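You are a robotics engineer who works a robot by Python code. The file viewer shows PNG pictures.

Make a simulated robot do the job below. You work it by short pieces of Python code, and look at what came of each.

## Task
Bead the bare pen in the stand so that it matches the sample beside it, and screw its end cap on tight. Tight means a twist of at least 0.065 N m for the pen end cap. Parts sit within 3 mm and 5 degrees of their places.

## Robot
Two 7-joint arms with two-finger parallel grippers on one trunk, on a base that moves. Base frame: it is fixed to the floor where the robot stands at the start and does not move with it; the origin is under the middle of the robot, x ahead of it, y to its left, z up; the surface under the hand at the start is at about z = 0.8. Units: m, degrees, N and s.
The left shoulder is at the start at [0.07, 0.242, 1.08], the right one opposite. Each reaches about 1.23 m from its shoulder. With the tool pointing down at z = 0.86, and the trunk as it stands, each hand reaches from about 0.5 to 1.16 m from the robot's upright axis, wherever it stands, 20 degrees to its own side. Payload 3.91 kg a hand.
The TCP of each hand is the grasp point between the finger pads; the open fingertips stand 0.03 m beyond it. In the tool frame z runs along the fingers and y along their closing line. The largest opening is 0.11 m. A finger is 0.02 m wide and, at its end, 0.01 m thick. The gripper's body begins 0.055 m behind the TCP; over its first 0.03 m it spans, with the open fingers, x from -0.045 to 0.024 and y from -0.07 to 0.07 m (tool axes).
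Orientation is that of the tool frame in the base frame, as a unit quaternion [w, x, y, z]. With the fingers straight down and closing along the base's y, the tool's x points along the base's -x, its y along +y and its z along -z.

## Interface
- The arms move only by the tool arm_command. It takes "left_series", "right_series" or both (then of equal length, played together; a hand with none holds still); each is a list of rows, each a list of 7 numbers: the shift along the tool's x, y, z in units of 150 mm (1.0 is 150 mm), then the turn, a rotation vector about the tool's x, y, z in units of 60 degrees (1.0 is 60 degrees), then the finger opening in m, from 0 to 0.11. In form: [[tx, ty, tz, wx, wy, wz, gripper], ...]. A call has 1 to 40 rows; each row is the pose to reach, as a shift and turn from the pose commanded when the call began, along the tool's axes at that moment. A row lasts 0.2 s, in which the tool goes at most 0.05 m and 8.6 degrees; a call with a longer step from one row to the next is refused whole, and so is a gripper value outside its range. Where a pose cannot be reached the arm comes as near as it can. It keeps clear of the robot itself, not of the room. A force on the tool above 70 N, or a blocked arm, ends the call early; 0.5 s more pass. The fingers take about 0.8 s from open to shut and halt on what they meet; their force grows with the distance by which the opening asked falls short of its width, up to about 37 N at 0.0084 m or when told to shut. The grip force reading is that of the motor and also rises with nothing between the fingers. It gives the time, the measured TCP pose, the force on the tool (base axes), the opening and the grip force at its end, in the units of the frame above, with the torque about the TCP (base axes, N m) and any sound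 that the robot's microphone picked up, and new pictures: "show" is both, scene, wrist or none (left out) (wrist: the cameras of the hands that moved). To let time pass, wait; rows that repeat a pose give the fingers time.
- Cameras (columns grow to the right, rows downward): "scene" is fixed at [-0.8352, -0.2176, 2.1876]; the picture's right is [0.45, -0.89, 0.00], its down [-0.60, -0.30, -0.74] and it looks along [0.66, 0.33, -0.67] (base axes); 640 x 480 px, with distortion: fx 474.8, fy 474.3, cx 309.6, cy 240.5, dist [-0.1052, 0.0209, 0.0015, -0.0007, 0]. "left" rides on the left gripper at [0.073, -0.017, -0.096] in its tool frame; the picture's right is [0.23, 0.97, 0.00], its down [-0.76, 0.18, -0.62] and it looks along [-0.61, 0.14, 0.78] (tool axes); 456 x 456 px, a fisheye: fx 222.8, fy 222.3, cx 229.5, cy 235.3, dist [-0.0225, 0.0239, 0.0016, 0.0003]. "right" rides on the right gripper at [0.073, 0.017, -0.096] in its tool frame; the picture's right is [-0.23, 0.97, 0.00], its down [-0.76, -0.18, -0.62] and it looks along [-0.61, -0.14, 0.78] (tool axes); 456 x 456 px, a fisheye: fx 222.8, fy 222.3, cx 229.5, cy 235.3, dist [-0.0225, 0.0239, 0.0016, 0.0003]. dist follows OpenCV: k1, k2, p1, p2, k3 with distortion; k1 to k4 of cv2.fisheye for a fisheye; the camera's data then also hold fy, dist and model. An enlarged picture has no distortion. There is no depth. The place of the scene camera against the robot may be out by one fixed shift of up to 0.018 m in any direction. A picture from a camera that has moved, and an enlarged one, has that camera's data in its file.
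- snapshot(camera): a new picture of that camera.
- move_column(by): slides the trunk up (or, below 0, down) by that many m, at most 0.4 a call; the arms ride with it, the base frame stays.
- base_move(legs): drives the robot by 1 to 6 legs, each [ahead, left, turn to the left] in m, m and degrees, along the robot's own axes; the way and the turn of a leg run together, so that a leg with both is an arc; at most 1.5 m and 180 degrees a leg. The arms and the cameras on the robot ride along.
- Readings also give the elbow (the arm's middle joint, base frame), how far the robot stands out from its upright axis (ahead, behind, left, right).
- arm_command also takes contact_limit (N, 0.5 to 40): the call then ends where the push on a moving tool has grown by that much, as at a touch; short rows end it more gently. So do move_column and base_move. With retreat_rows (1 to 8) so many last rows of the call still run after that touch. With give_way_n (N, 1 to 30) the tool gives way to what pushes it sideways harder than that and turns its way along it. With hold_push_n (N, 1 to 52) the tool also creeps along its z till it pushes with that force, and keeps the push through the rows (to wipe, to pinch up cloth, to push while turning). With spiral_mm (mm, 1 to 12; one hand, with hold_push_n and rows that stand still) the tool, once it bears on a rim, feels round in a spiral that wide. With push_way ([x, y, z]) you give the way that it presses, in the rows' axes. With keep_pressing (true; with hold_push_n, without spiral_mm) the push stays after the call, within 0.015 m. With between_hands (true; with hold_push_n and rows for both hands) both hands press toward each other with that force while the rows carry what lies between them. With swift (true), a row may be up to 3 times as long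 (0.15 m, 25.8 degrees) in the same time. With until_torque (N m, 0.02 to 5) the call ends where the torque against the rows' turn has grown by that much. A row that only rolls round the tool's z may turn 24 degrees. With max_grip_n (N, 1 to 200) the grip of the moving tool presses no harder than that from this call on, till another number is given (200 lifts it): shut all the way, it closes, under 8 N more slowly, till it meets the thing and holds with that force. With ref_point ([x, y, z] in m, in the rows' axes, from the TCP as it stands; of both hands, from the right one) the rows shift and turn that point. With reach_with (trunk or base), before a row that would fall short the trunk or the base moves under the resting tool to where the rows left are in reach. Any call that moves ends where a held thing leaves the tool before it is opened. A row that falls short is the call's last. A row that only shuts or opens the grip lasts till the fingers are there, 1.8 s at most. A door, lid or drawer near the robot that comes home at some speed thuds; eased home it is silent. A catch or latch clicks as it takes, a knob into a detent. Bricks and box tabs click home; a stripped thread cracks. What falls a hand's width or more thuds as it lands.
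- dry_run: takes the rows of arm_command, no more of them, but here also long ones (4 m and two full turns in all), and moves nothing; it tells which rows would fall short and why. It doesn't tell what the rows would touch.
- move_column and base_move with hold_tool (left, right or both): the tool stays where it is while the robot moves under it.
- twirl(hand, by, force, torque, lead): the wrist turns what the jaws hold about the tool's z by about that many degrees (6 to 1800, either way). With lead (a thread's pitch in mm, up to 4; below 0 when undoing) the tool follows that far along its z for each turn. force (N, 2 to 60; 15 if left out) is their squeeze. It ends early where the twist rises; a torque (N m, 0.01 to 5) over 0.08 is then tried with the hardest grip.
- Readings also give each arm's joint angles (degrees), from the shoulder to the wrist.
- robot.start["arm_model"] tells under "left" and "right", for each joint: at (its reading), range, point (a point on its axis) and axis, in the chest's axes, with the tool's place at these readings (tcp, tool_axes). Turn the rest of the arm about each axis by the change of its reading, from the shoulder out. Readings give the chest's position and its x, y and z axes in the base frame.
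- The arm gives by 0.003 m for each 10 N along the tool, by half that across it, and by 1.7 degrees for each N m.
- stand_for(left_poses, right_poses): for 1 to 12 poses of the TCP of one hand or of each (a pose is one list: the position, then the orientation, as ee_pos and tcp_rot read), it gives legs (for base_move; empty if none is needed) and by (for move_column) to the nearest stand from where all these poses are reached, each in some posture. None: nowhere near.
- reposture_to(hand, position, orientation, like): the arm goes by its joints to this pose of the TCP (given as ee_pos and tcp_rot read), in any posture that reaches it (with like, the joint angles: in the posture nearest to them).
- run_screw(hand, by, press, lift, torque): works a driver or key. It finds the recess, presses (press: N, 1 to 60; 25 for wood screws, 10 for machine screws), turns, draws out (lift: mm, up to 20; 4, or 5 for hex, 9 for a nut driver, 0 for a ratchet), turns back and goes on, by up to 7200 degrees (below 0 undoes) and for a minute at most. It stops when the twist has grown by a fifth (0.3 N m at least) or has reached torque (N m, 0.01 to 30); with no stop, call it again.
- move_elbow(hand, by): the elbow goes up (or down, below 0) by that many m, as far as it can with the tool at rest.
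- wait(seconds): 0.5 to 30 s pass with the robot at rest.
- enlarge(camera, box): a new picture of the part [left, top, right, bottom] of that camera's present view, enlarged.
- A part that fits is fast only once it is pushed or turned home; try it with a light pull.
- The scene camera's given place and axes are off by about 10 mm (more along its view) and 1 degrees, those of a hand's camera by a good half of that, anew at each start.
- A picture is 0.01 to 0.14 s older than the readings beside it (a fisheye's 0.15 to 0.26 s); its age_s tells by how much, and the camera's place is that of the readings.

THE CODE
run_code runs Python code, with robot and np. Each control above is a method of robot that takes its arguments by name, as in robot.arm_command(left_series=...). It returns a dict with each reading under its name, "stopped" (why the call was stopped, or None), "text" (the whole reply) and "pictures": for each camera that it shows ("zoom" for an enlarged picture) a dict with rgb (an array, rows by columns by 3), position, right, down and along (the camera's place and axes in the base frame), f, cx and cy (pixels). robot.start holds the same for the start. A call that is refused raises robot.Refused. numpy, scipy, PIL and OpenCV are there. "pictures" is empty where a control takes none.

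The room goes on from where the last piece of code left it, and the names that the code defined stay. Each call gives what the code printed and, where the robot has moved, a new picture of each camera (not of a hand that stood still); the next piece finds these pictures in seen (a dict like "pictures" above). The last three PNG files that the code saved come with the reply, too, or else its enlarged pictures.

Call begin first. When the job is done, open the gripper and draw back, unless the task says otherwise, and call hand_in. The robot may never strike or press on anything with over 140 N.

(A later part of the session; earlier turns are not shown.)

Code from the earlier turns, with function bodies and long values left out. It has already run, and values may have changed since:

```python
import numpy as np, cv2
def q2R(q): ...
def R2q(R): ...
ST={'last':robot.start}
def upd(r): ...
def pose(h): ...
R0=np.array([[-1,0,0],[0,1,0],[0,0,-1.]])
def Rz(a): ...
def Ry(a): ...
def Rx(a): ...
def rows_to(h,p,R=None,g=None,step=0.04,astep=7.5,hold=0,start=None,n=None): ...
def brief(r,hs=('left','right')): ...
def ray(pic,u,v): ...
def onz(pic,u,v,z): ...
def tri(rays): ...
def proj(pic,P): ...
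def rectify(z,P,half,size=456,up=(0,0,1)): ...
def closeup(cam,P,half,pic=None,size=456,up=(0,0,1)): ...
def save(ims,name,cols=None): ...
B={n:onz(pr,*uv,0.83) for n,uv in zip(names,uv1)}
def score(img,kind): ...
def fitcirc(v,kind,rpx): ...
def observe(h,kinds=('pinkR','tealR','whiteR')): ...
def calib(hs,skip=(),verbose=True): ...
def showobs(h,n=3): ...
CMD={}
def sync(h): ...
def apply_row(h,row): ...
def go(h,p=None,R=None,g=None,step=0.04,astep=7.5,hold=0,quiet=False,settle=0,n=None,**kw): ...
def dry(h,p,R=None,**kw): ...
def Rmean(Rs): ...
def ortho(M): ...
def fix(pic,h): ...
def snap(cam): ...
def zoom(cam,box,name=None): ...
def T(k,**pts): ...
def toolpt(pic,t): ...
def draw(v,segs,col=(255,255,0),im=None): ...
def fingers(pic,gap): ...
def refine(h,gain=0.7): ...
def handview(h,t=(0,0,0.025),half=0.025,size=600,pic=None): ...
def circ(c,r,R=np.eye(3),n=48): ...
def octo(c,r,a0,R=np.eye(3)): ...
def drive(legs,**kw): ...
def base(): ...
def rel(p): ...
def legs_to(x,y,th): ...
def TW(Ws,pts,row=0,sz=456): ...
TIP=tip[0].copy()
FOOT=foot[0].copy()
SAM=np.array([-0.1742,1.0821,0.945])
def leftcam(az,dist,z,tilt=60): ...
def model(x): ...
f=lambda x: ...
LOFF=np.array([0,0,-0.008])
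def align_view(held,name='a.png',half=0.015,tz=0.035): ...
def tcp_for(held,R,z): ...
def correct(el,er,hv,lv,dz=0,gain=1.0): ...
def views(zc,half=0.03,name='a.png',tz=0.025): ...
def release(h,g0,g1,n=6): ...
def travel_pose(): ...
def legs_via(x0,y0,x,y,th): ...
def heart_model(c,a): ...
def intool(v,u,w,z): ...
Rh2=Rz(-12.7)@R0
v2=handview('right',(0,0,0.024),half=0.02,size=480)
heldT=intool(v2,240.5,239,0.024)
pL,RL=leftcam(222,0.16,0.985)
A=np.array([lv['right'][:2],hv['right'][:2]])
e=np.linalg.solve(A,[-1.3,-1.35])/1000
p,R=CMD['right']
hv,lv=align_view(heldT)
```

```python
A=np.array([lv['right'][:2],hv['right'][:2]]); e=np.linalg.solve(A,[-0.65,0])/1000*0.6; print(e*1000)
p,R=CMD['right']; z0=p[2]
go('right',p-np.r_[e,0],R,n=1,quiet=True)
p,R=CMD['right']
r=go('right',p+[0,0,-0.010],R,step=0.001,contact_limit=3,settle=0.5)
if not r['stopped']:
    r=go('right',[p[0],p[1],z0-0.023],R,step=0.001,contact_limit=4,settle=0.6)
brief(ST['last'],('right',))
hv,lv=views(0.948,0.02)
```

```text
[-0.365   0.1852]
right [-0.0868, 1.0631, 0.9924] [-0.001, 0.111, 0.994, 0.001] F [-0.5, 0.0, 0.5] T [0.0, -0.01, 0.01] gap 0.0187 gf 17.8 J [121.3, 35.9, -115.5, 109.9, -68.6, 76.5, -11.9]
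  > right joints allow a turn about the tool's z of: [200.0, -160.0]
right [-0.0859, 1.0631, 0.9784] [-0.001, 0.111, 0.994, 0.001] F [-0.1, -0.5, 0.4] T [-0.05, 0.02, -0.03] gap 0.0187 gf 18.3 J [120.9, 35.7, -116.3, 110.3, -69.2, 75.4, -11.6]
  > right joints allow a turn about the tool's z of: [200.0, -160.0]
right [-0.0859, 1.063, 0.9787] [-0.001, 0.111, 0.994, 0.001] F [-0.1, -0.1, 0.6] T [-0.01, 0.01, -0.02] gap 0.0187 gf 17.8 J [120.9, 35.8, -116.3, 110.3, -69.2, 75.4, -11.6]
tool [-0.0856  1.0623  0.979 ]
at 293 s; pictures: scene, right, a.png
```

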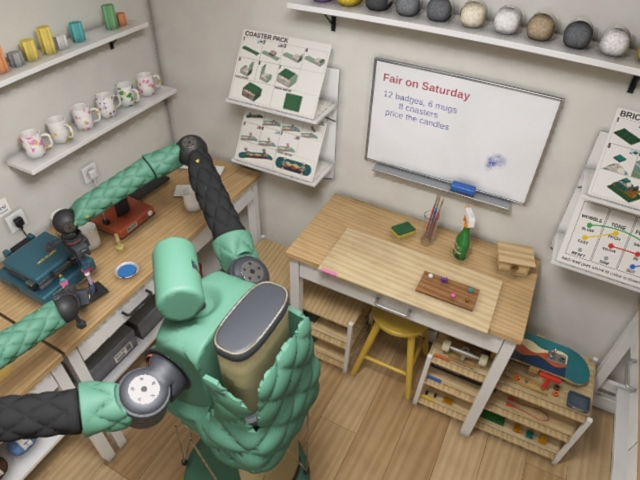

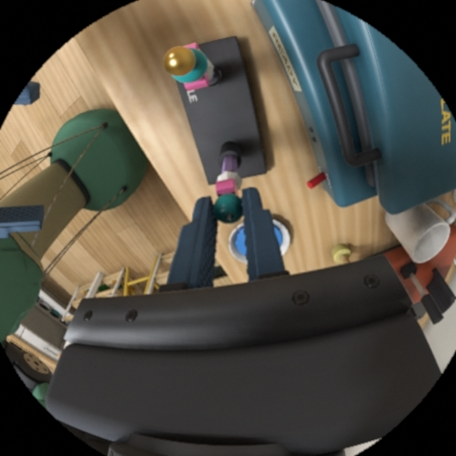

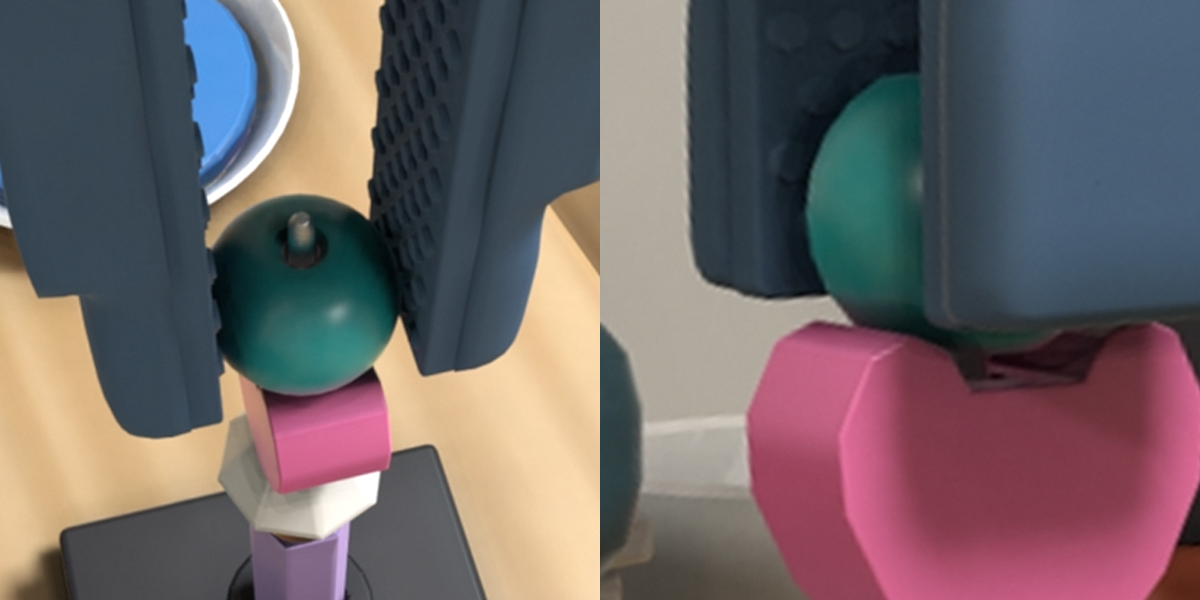

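```python
p,R=CMD['right']
r=go('right',p+[0,0,-0.0025],R,step=0.0005,contact_limit=2,settle=0.6)
brief(ST['last'],('right',))
if ST['last']['right_ft_force'][2]<8:
    release('right',0.02,0.036)
    p,R=CMD['right']
    go('right',[p[0],p[1],1.03],R,step=0.015,contact_limit=5,settle=0.6)
pr=snap('right'); pl=snap('left')
go('left',g=0.11,hold=4,quiet=True); pl=snap('left')
save([closeup('right',FOOT+[0,0,0.04],0.03,pr,size=600),closeup('left',FOOT+[0,0,0.04]+LOFF,0.04,pl,size=600),closeup('left',np.r_[SAM[:2],FOOT[2]+0.04]+LOFF,0.04,pl,size=600)],'a.png')
```

```text
right [-0.0864, 1.0611, 0.9763] [-0.001, 0.111, 0.994, 0.001] F [-0.2, 0.3, 1.2] T [-0.03, -0.02, -0.02] gap 0.0187 gf 17.6 J [120.7, 35.8, -116.3, 110.4, -69.4, 75.3, -11.5]
  > right joints allow a turn about the tool's z of: [200.0, -160.0]
right [-0.086, 1.0614, 0.9763] [-0.001, 0.111, 0.994, 0.001] F [0.1, -0.2, 1.0] T [0.02, -0.01, -0.06] gap 0.0187 gf 18.5 J [120.7, 35.8, -116.3, 110.3, -69.4, 75.3, -11.6]
right [-0.0843, 1.0632, 0.9763] [0.0, 0.111, 0.994, 0.001] F [-0.6, -0.1, -0.2] T [0.01, 0.0, 0.02] gap 0.0356 gf 0.0 J [120.7, 35.8, -116.3, 110.3, -69.4, 75.4, -11.6]
  > right joints allow a turn about the tool's z of: [200.0, -160.0]
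right [-0.0851, 1.0622, 1.0309] [-0.001, 0.111, 0.994, 0.001] F [0.2, -0.1, -0.1] T [0.0, -0.02, 0.02] gap 0.0356 gf 0.1 J [123.3, 36.1, -114.1, 108.9, -66.1, 79.0, -12.9]
  > right joints allow a turn about the tool's z of: [200.0, -160.0]
at 302 s; pictures: scene, right, left, a.png
```

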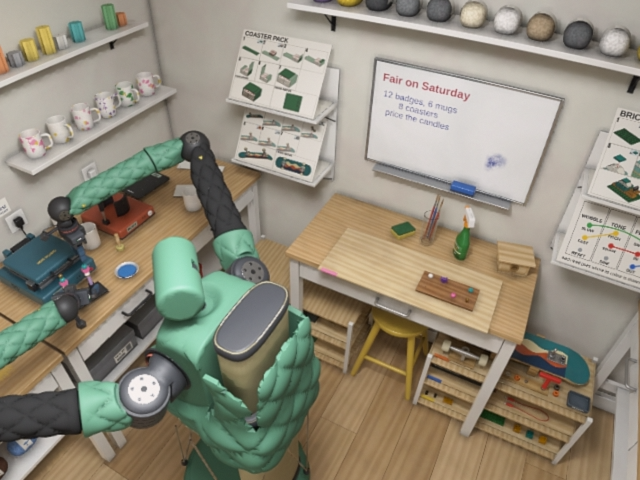

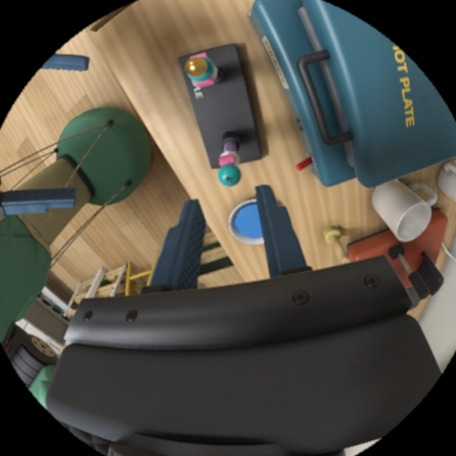

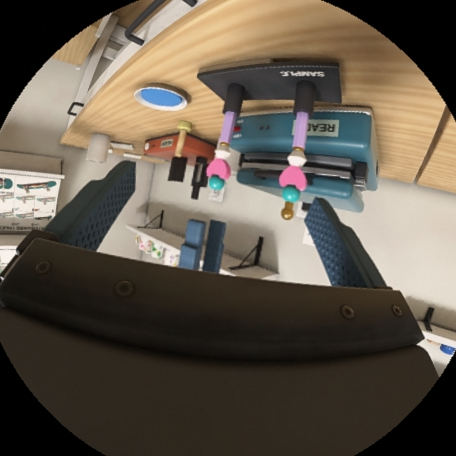

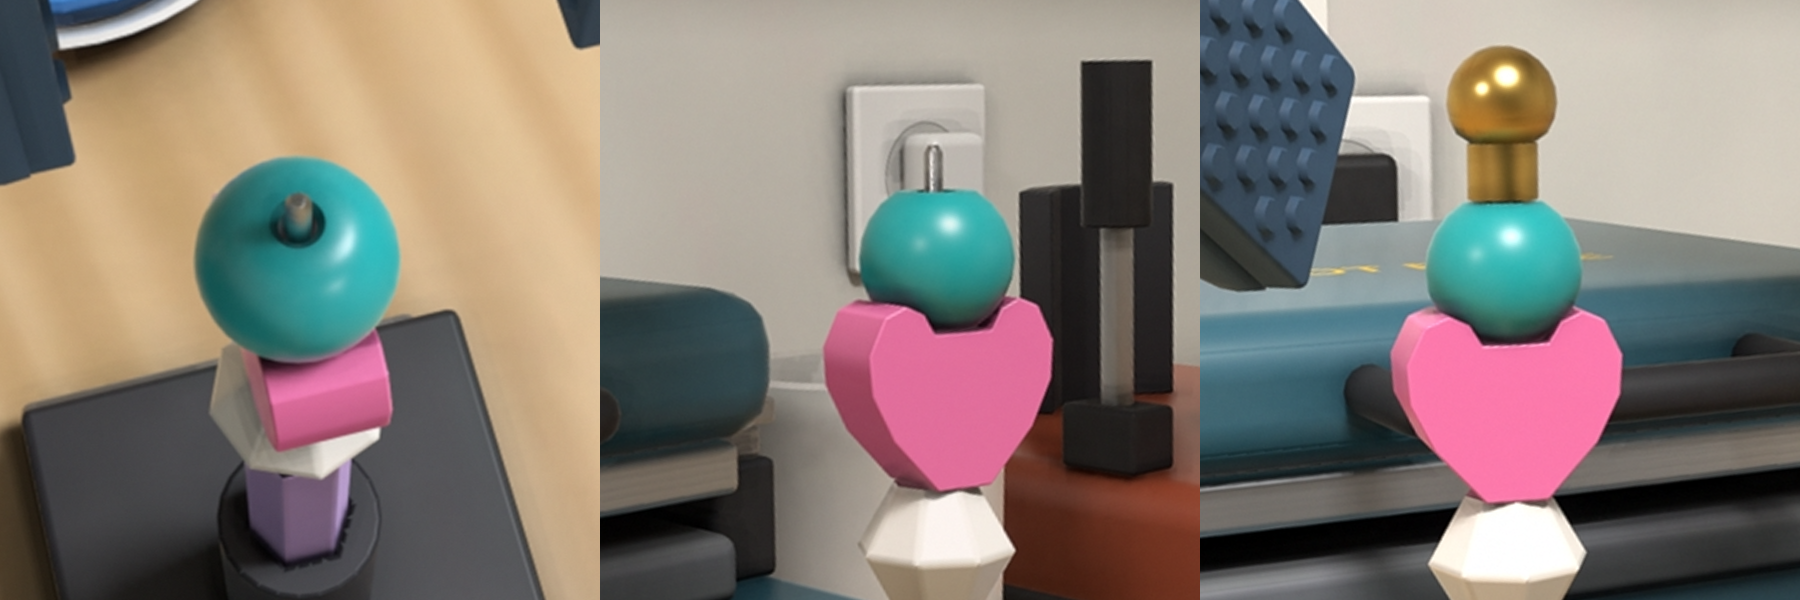

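```python
go('left',g=0.08,hold=2,quiet=True)
travel_pose()
r=drive(legs_via(-0.16,0.1,-0.03,0.0,0))
c=B['cap']
go('right',[c[0]+0.06,c[1]-0.015,0.93],R0,g=0.03,settle=0.8,quiet=True); pic=refine('right',0.6)
va=closeup('right',c,0.02,pic,size=500,up=(1,0,0))
go('right',[c[0],c[1],0.89],R0,settle=0.8,quiet=True); pic=refine('right',0.6)
vb=closeup('right',c,0.02,pic,size=500)
save([draw(va,[circ(c,0.007)]),draw(vb,[circ(c,0.007),circ(c-[0,0,0.013],0.0045)])],'a.png')
```

```text
[-0.8797, 0.6177, 1.3034] [0.4493, 0.7391, 1.2577] [0.632, 0.27, 0.782, 0.719]
left [0.5314, 0.2919, 1.1496] [0.001, -0.009, 1.0, 0.0] F [0.8, -0.3, 0.2] T [-0.02, -0.01, -0.01] gap 0.08 gf 0.0 J [144.7, 58.9, -119.2, 123.8, 121.9, -91.9, 58.5]
right [0.5549, -0.1555, 1.0904] [-0.001, -0.006, 1.0, 0.002] F [-0.6, -0.1, 0.6] T [0.02, 0.0, 0.05] gap 0.0356 gf 0.0 J [121.3, 50.5, -98.8, 124.8, -65.3, 91.3, -106.7]
[-0.0248, 0.0022, 1.0] [0.2287, 0.6931, 1.3074] [0.3754, -0.628, 1.254] [0.631, 0.27, 0.781, 0.72]
  refine d(mm) [-2.  -0.9  1.3] deg [ 0.08 -0.35  0.16]
  refine d(mm) [ 2.1 -1.2 -0.9] deg [-0.2   0.19  0.14]
at 323 s; pictures: scene, right, left, a.png
```

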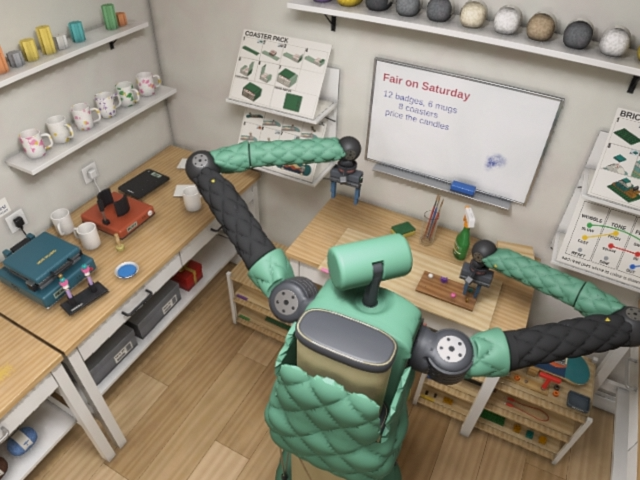

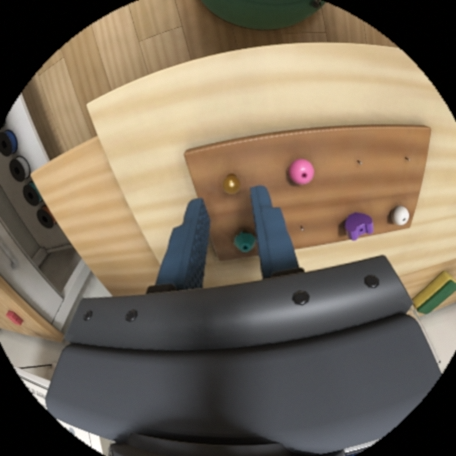

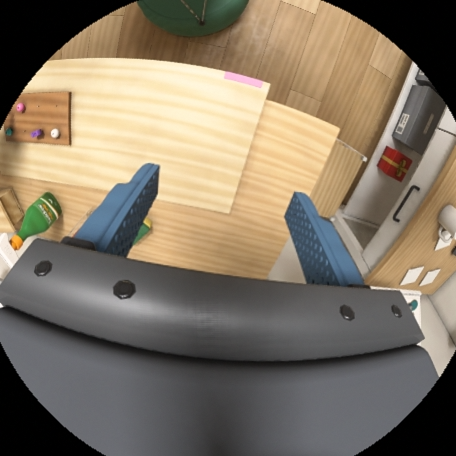

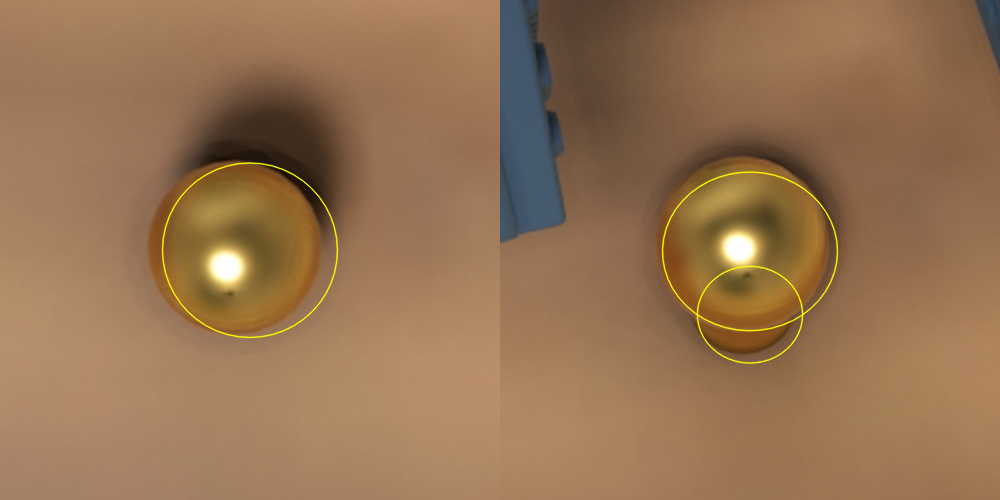

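```python
c=np.array([0.5347,-0.2399,0.8331])
go('right',[c[0],c[1],0.872],R0,g=0.026,step=0.01,hold=2,settle=0.6,quiet=True)
refine('right',0.5)
go('right',[c[0],c[1],0.856],R0,step=0.004,settle=0.6,contact_limit=4)
pic=refine('right',0.5)
hv=handview('right',(0,0,0.023),pic=pic,half=0.015,size=600)
def capmodel(v,off=(0,0),z=0.023):
    p,R=v['tool']; cc=p+R@np.array([off[0],off[1],z]); a=cc-v['position']; a/=np.linalg.norm(a)
    rt=np.cross(a,R[:,2]); rt/=np.linalg.norm(rt); Q=np.stack([rt,np.cross(a,rt),a],1)
    return [circ(cc,0.007,Q),circ(cc+R[:,2]*0.013,0.0045,R)]
print(hv['tool'][0])
save([hv['rgb'],draw(hv,capmodel(hv,z=hv['tool'][0][2]-0.8331))],'a.png')
```

```text
refine d(mm) [-0.6 -1.4 -0.2] deg [ 0.   -0.19 -0.19]
right [0.5344, -0.2387, 0.8558] [0.0, 0.002, 1.0, 0.0] F [-0.4, 0.0, -0.2] T [0.0, 0.02, -0.01] gap 0.0254 gf 0.0 J [104.3, 61.8, -109.1, 133.7, -90.1, 80.5, -108.2]
  > right joints allow a turn about the tool's z of: [280.0, -60.0]
  refine d(mm) [-0.7  1.  -0.1] deg [-0.02 -0.11 -0.2 ]
[ 0.534  -0.2389  0.8559]
at 327 s; pictures: scene, right, a.png
```

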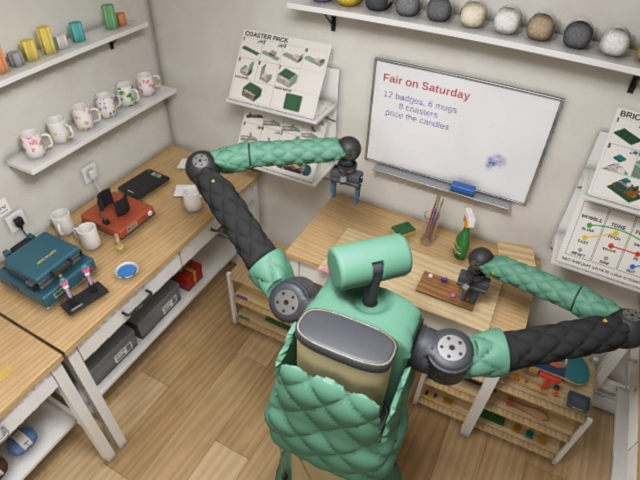

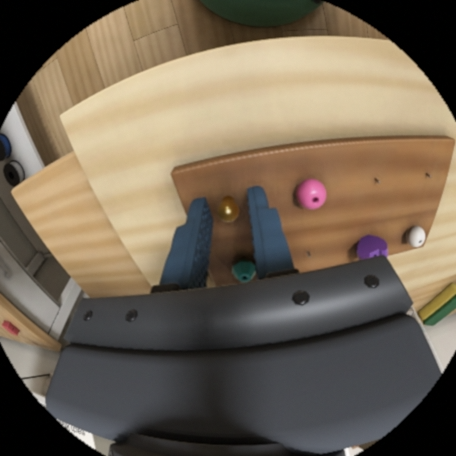

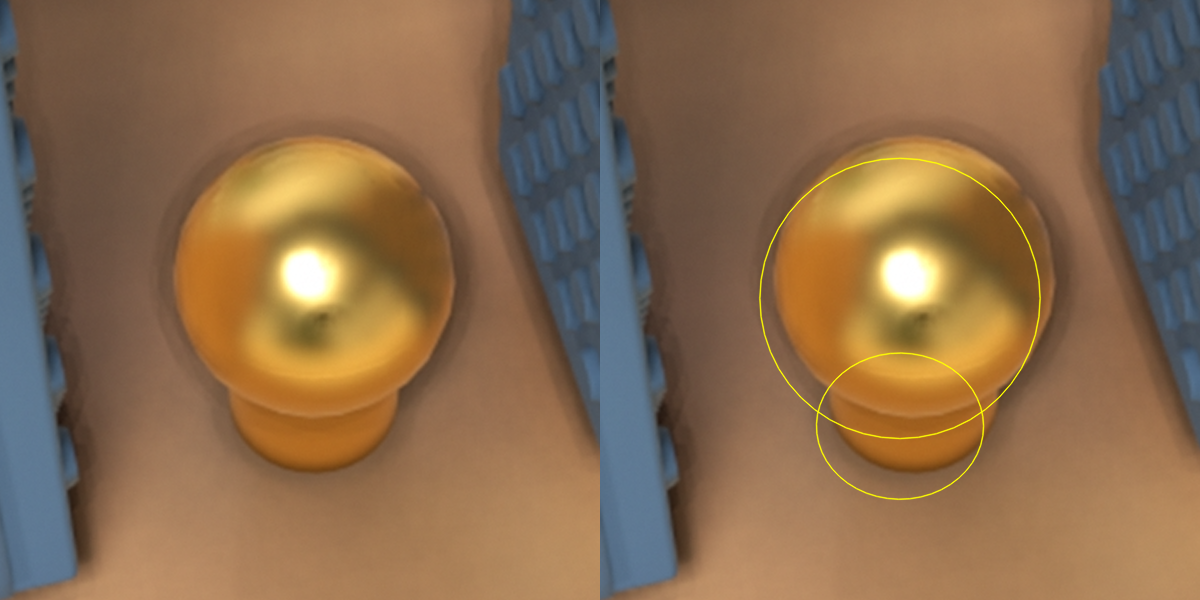

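```python
off=intool(hv,314,276,0.0229); print(off)
p,R=CMD['right']; go('right',p+0.8*R@np.r_[off[:2],0],R,n=2,settle=0.8)
hv=handview('right',(0,0,0.023),half=0.015,size=600); print(hv['tool'][0])
save([hv['rgb'],draw(hv,capmodel(hv,z=0.023))],'a.png')
```

```text
[-0.0011 -0.001   0.0229]
right [0.5365, -0.24, 0.8553] [0.001, 0.002, 1.0, 0.0] F [-0.7, -0.9, -0.9] T [0.0, -0.05, -0.02] gap 0.0254 gf 0.2 J [104.3, 61.9, -109.0, 133.5, -90.1, 80.6, -108.5]
  > right joints allow a turn about the tool's z of: [280.0, -60.0]
[ 0.5358 -0.2401  0.8554]
at 328 s; pictures: scene, a.png
```

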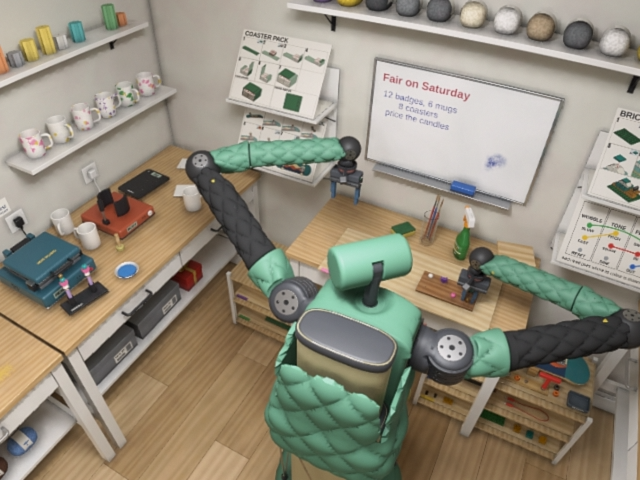

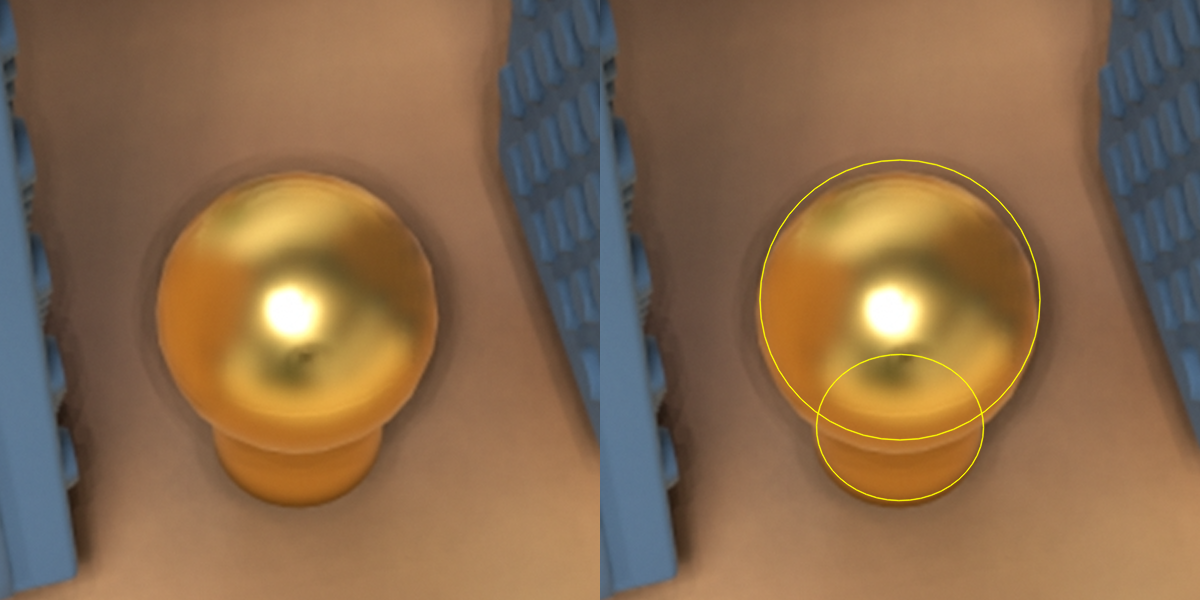

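```python
off=intool(hv,297,313,0.0225); print(off)
p,R=CMD['right']; go('right',p+0.5*R@np.r_[off[:2],0],R,n=2,settle=0.8)
hv=handview('right',(0,0,0.023),half=0.015,size=600); print(hv['tool'][0])
save([hv['rgb'],draw(hv,capmodel(hv,z=0.023))],'a.png')
```

```text
[0.001  0.0004 0.0225]
right [0.5364, -0.24, 0.8553] [0.001, 0.002, 1.0, 0.0] F [0.4, -0.4, -0.4] T [0.03, -0.01, -0.01] gap 0.0254 gf 0.1 J [104.3, 61.9, -109.0, 133.5, -90.1, 80.6, -108.5]
  > right joints allow a turn about the tool's z of: [280.0, -60.0]
[ 0.5358 -0.2401  0.8554]
at 330 s; pictures: scene, a.png
```

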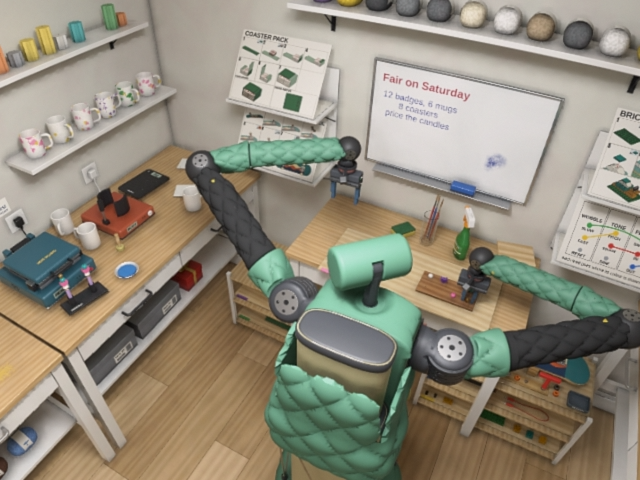

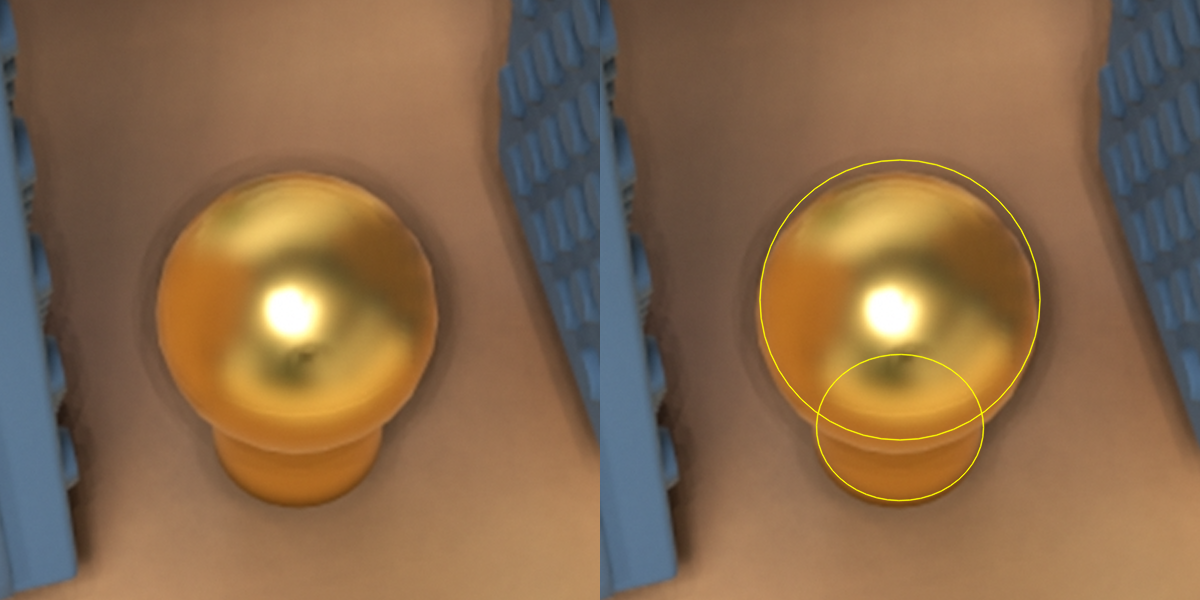

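```python
p,R=CMD['right']; go('right',p+0.6*R@np.r_[off[:2],0],R,n=1,settle=0.8)
hv=handview('right',(0,0,0.023),half=0.015,size=600); print(hv['tool'][0],CMD['right'][0])
save([hv['rgb'],draw(hv,capmodel(hv,z=0.023))],'a.png')
```

```text
right [0.5342, -0.2417, 0.8554] [0.001, 0.002, 1.0, 0.0] F [0.6, 0.6, -0.2] T [-0.03, -0.01, 0.06] gap 0.0254 gf 0.1 J [104.3, 62.0, -109.0, 133.7, -90.1, 80.6, -108.4]
  > right joints allow a turn about the tool's z of: [280.0, -60.0]
[ 0.5349 -0.241   0.8554] [ 0.5341 -0.2398  0.856 ]
at 331 s; pictures: scene, a.png
```

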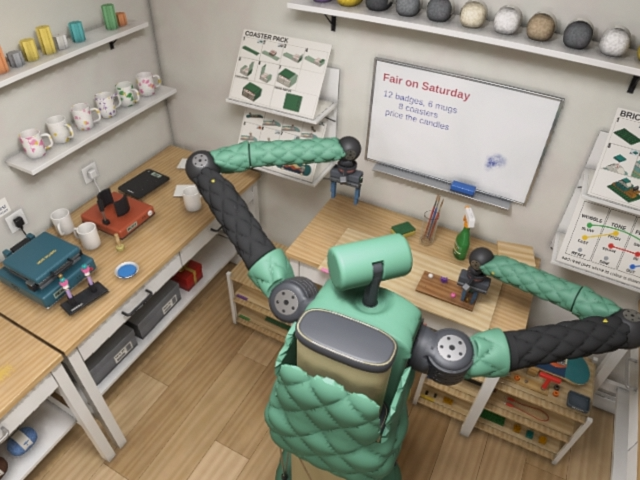

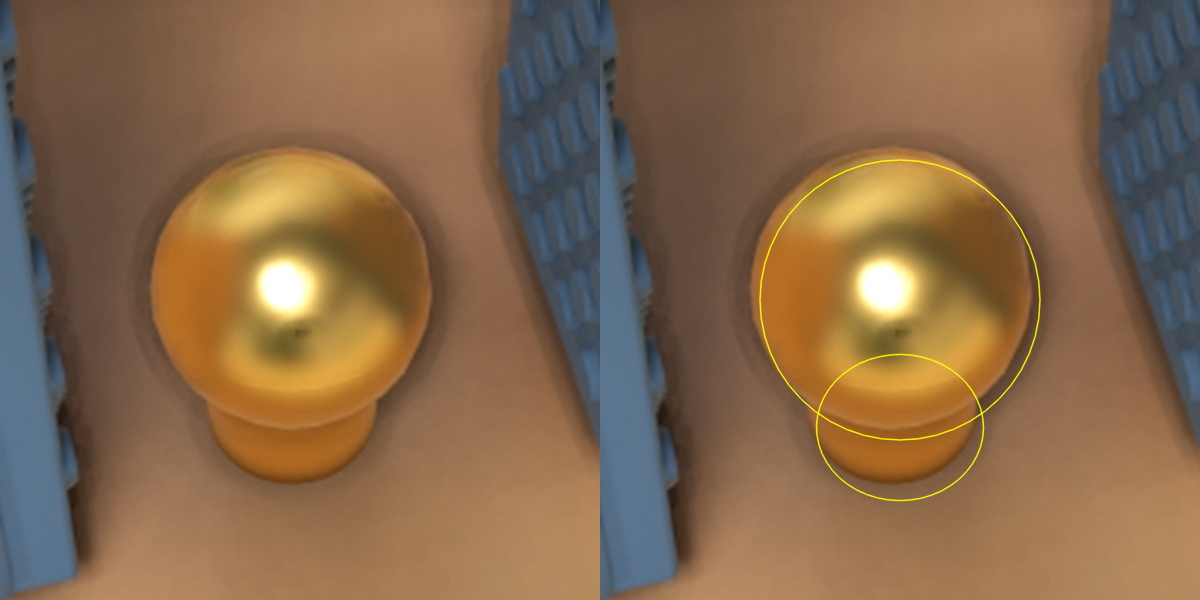

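```python
print(intool(hv,291,288,0.0225))
go('right',g=0.017,hold=2,quiet=True)
go('right',g=0.0,hold=3,max_grip_n=20,settle=0.6)
v1=handview('right',(0,0,0.023),half=0.015,size=600)
p,R=CMD['right']
r=go('right',p+[0,0,0.012],step=0.002,contact_limit=5)
if not r['stopped']: go('right',p+[0,0,0.06],step=0.02,settle=0.6)
v2=handview('right',(0,0,0.023),half=0.015,size=600)
save([v1,draw(v2,capmodel(v2,z=0.023))],'a.png')
```

```text
[-0.0005  0.0003  0.0225]
right [0.5342, -0.2403, 0.8548] [-0.001, 0.0, 1.0, 0.001] F [-0.4, 1.0, 0.3] T [0.03, 0.0, 0.02] gap 0.0124 gf 19.3 J [104.2, 62.1, -109.0, 133.6, -89.9, 80.6, -108.6]
  > right joints allow a turn about the tool's z of: [280.0, -60.0]
right [0.534, -0.2401, 0.8695] [-0.001, 0.0, 1.0, 0.0] F [-0.7, -0.6, -0.4] T [0.01, -0.01, 0.0] gap 0.0124 gf 19.8 J [104.9, 62.1, -108.1, 133.7, -88.7, 81.6, -108.6]
  > right joints allow a turn about the tool's z of: [280.0, -60.0]
right [0.5336, -0.2413, 0.916] [-0.001, 0.0, 1.0, 0.0] F [-1.0, 0.6, 1.4] T [0.01, -0.01, 0.01] gap 0.0124 gf 19.6 J [109.1, 62.4, -106.1, 133.5, -83.3, 84.5, -109.4]
  > right joints allow a turn about the tool's z of: [280.0, -60.0]
at 337 s; pictures: scene, right, a.png
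```

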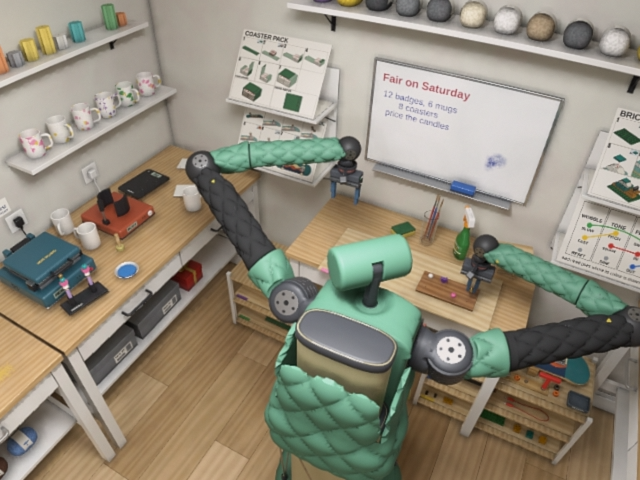

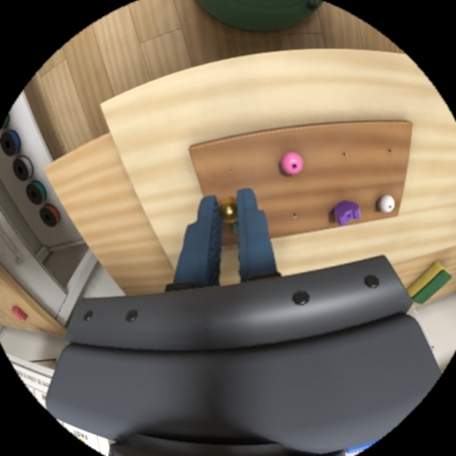

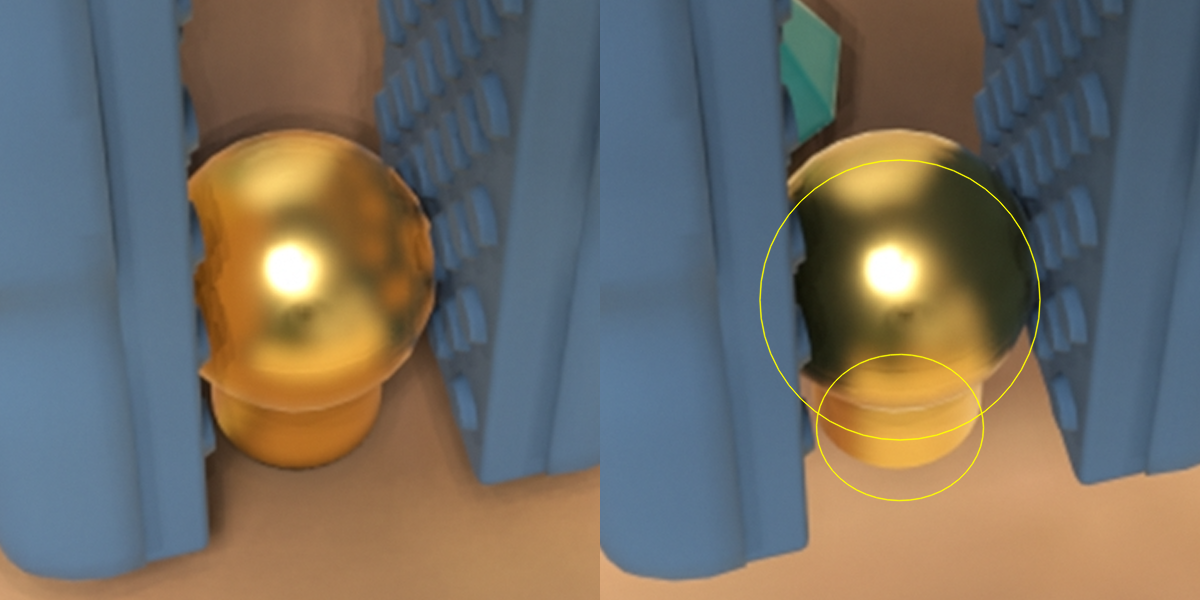

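```python
heldC=intool(v2,295,269,0.022); print(heldC)
travel_pose()
r=drive(legs_via(-0.16,0.1,-0.2,0.35,90))
Rc=Rz(132)@R0
dry('right',tcp_for(heldC,Rc,1.07),Rc)
go('right',tcp_for(heldC,Rc,1.07),Rc,settle=0.5)
refine('right')
pL,RL=leftcam(222,0.16,0.985)
go('left',pL+[-0.04,0.0,0.06],RL,g=0.08,quiet=True)
go('left',pL,RL,step=0.02,settle=0.5)
go('right',tcp_for(heldC,Rc,1.018),Rc,step=0.015,settle=0.8)
refine('right',0.5)
hv,lv=align_view(heldC,half=0.03)
```

```text
[-0.0012 -0.0001  0.022 ]
[0.2252, 0.6987, 1.3086] [0.3794, -0.6282, 1.253] [0.637, 0.27, 0.782, 0.719]
left [-0.4963, 0.9033, 1.1501] [0.0, 0.714, -0.7, 0.001] F [-0.1, -0.1, -0.1] T [0.0, 0.0, -0.01] gap 0.08 gf 0.0 J [144.7, 59.0, -119.3, 124.2, 121.7, -91.8, 58.7]
right [-0.0459, 0.9348, 1.0917] [0.003, 0.713, -0.701, 0.0] F [-0.8, 0.2, -0.2] T [-0.02, 0.0, -0.03] gap 0.0124 gf 19.6 J [119.8, 50.7, -97.5, 124.4, -65.8, 92.2, -107.0]
[-0.2059, 0.3496, 90.7] [-0.899, 0.599, 1.3113] [0.4257, 0.753, 1.2521] [0.637, 0.27, 0.782, 0.72]
every row is in reach
right [-0.0847, 1.0598, 1.0699] [0.003, 0.913, -0.407, 0.001] F [0.0, 0.0, -0.1] T [0.01, 0.0, 0.0] gap 0.0124 gf 19.5 J [111.3, 41.8, -95.0, 108.5, -72.2, 93.7, -154.4]
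  > right joints allow a turn about the tool's z of: [350.0, -20.0]
  refine d(mm) [ 1.1 -2.2 -0.2] deg [-0.21 -0.03 -0.02]
left [-0.2051, 0.9552, 0.9865] [0.467, -0.311, 0.808, 0.18] F [0.9, 0.2, -0.4] T [-0.01, 0.0, -0.02] gap 0.08 gf 0.0 J [109.2, 45.2, -108.4, 138.7, 35.8, -42.2, 75.4]
  > left joints allow a turn about the tool's z of: [310.0, -180.0]
right [-0.0865, 1.0605, 1.0183] [0.001, 0.914, -0.406, -0.002] F [0.5, 0.1, 0.1] T [0.01, 0.0, 0.01] gap 0.0124 gf 19.8 J [108.1, 42.3, -96.7, 110.4, -76.0, 90.3, -153.5]
  > right joints allow a turn about the tool's z of: [340.0, -20.0]
  refine d(mm) [-0.5 -1.  -0.1] deg [0.11 0.22 0.1 ]
at 358 s; pictures: scene, right, left, a.png
```

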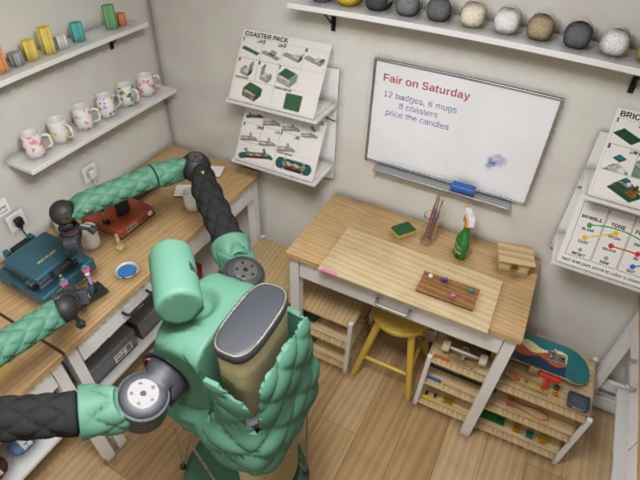

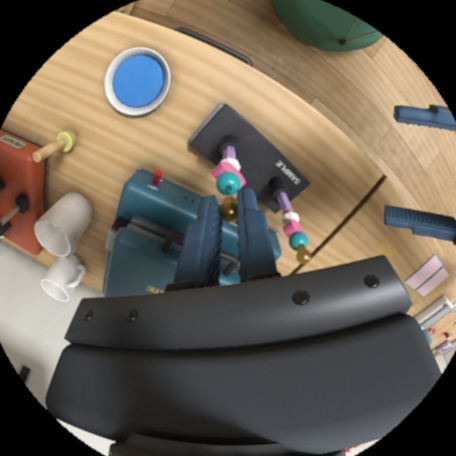

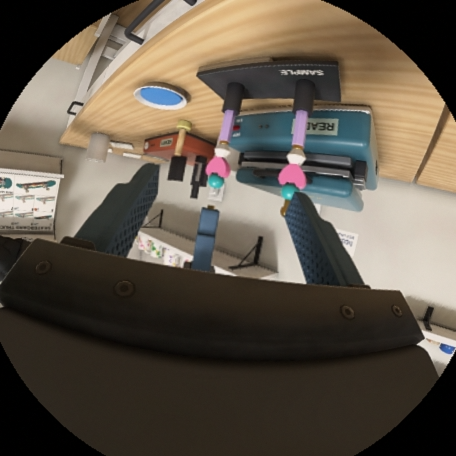

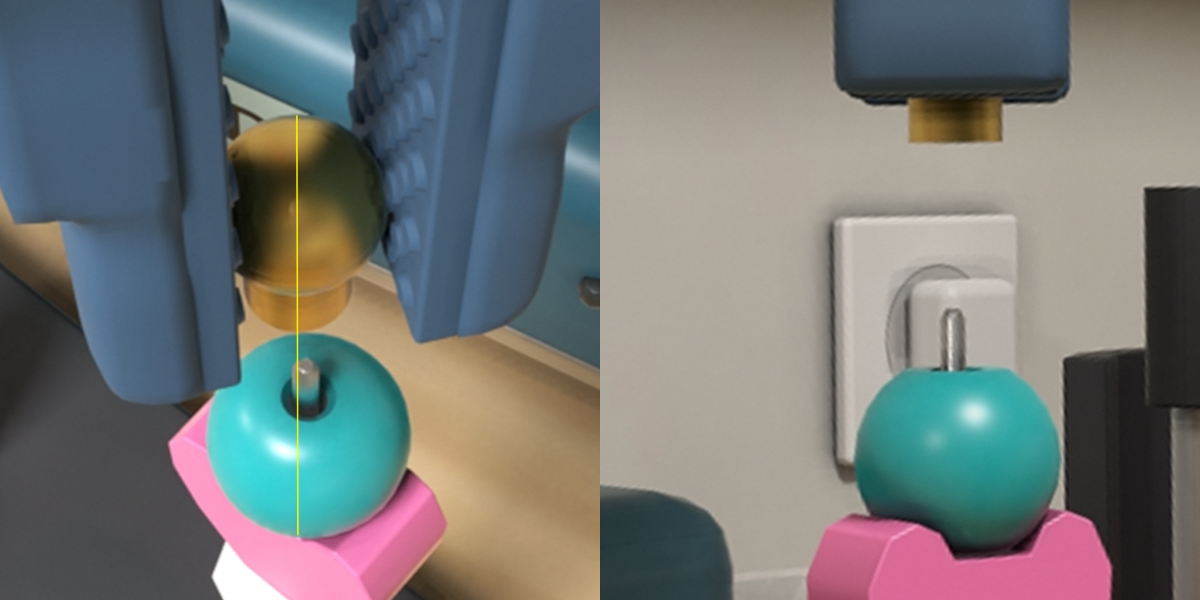

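```python
A=np.array([lv['right'][:2],hv['right'][:2]]); e=np.linalg.solve(A,[0.6,-0.7])/1000; print(e*1000)
p,R=CMD['right']; go('right',p-np.r_[e,0.014],R,step=0.002,settle=0.8)
hv,lv=align_view(heldC)
```

```text
[-0.2203 -1.0794]
right [-0.0856, 1.0625, 1.0044] [0.001, 0.914, -0.406, -0.002] F [0.4, 0.4, -0.9] T [0.01, 0.0, 0.04] gap 0.0124 gf 19.9 J [108.2, 42.3, -97.8, 110.6, -76.4, 89.2, -153.7]
  > right joints allow a turn about the tool's z of: [340.0, -20.0]
at 361 s; pictures: scene, right, a.png
```

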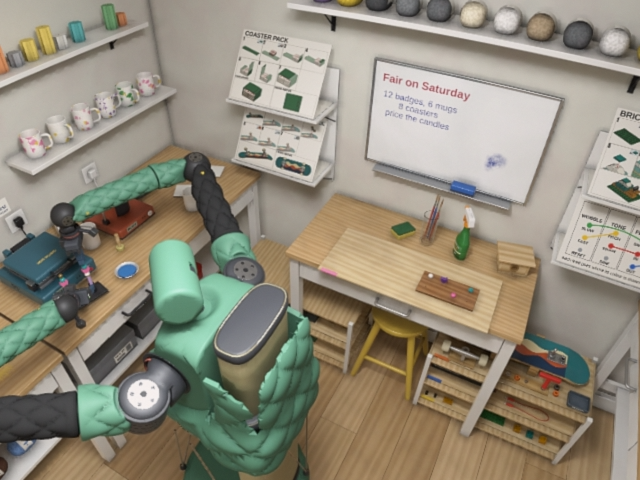

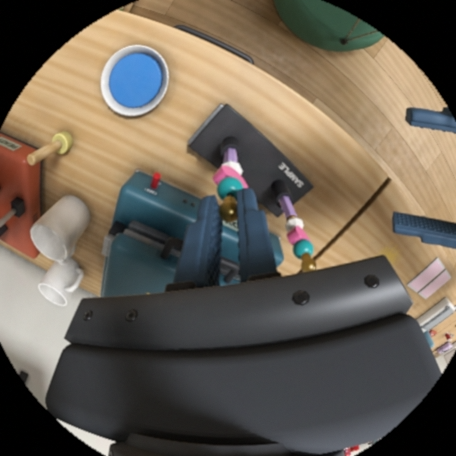

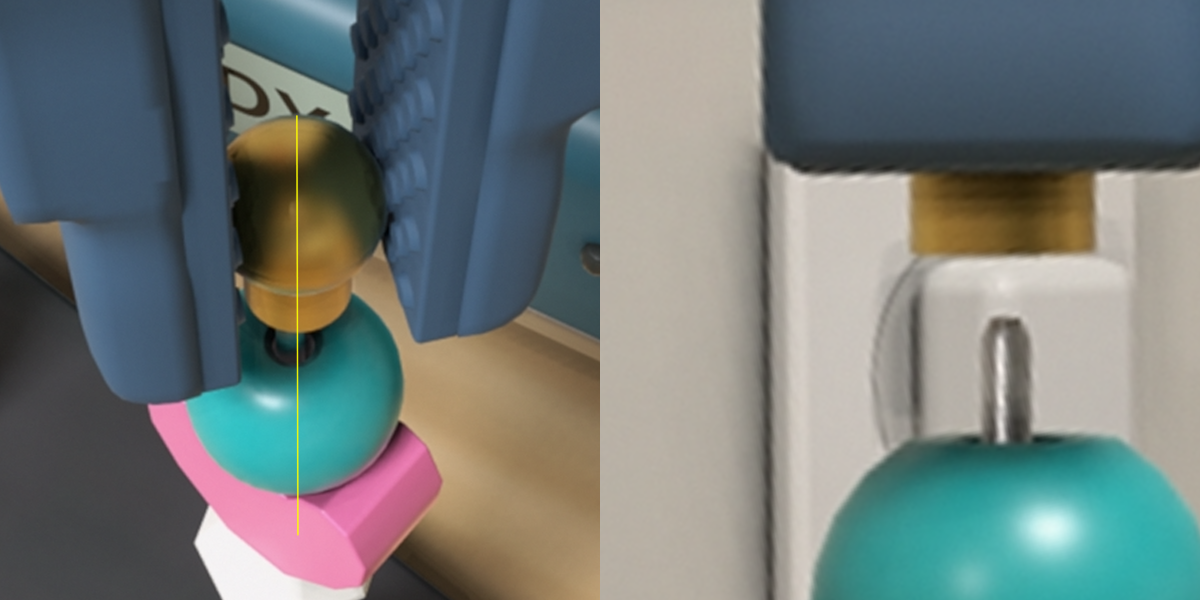

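```python
def capviews(name='a.png'):
    pr=snap('right'); pl=snap('left')
    hv=handview('right',t=(0,0,0.036),half=0.015,pic=pr)
    lv=closeup('left',TIP+LOFF+[0,0,-0.002],0.015,pl,size=600)
    save([hv,lv],name); print('tool',hv['tool'][0],'cmd',CMD['right'][0]); return hv,lv
correct(0,0.6,hv,lv,dz=-0.002,gain=0.7)
hv,lv=capviews()
```

```text
err mm [0.4414 0.4487]
right [-0.0864, 1.0623, 1.0032] [0.001, 0.914, -0.406, -0.002] F [1.4, -0.5, 0.4] T [0.03, 0.0, -0.03] gap 0.0124 gf 20.0 J [108.1, 42.3, -97.9, 110.6, -76.5, 89.1, -153.6]
  > right joints allow a turn about the tool's z of: [340.0, -20.0]
tool [-0.0848  1.0617  1.0035] cmd [-0.0857  1.0615  1.0019]
at 362 s; pictures: scene, a.png
```

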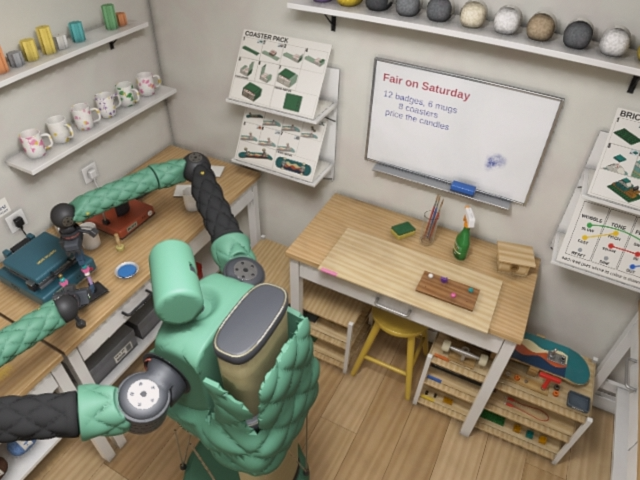

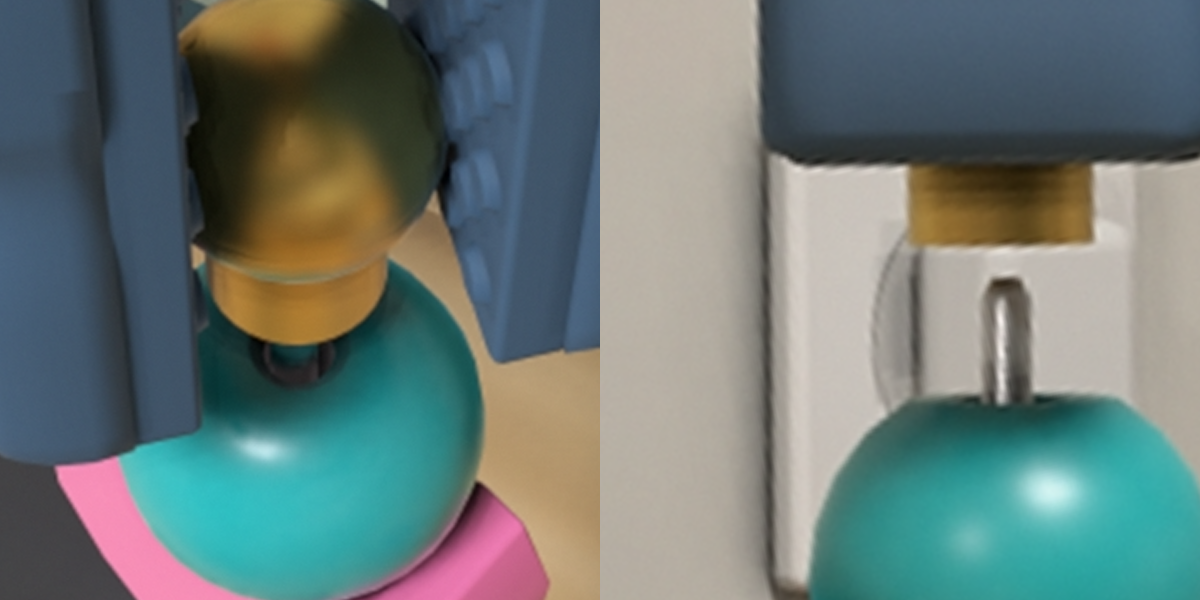

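```python
p,R=CMD['right']; PC0=p.copy()
r=go('right',p+[0,0,-0.0065],R,step=0.0004,contact_limit=2.5,settle=1.0)
brief(ST['last'],('right',))
hv,lv=capviews()
```

```text
(resync)
right [-0.0854, 1.0639, 0.9969] [0.001, 0.914, -0.406, -0.003] F [0.0, 0.7, 1.7] T [-0.04, 0.03, 0.03] gap 0.0124 gf 19.6 J [107.6, 42.3, -97.9, 110.6, -76.9, 88.8, -153.6]
STOPPED stopped in row 17 (right hand): the force on the tool changed by as much as was asked; the commanded pose now lies on the row's line, as far along as the tool got
  > right joints allow a turn about the tool's z of: [340.0, -20.0]
  > stopped in row 17 (right hand): the force on the tool changed by as much as was asked; the commanded pose now lies on the row's line, as far along as the tool got
right [-0.0854, 1.0638, 0.9969] [0.001, 0.914, -0.406, -0.003] F [-0.3, -1.3, 1.4] T [-0.02, 0.02, 0.01] gap 0.0124 gf 19.5 J [107.6, 42.3, -97.9, 110.6, -76.9, 88.8, -153.6]
tool [-0.0852  1.0621  0.9967] cmd [-0.0854  1.0639  0.9969]
at 367 s; pictures: scene, right, a.png
```

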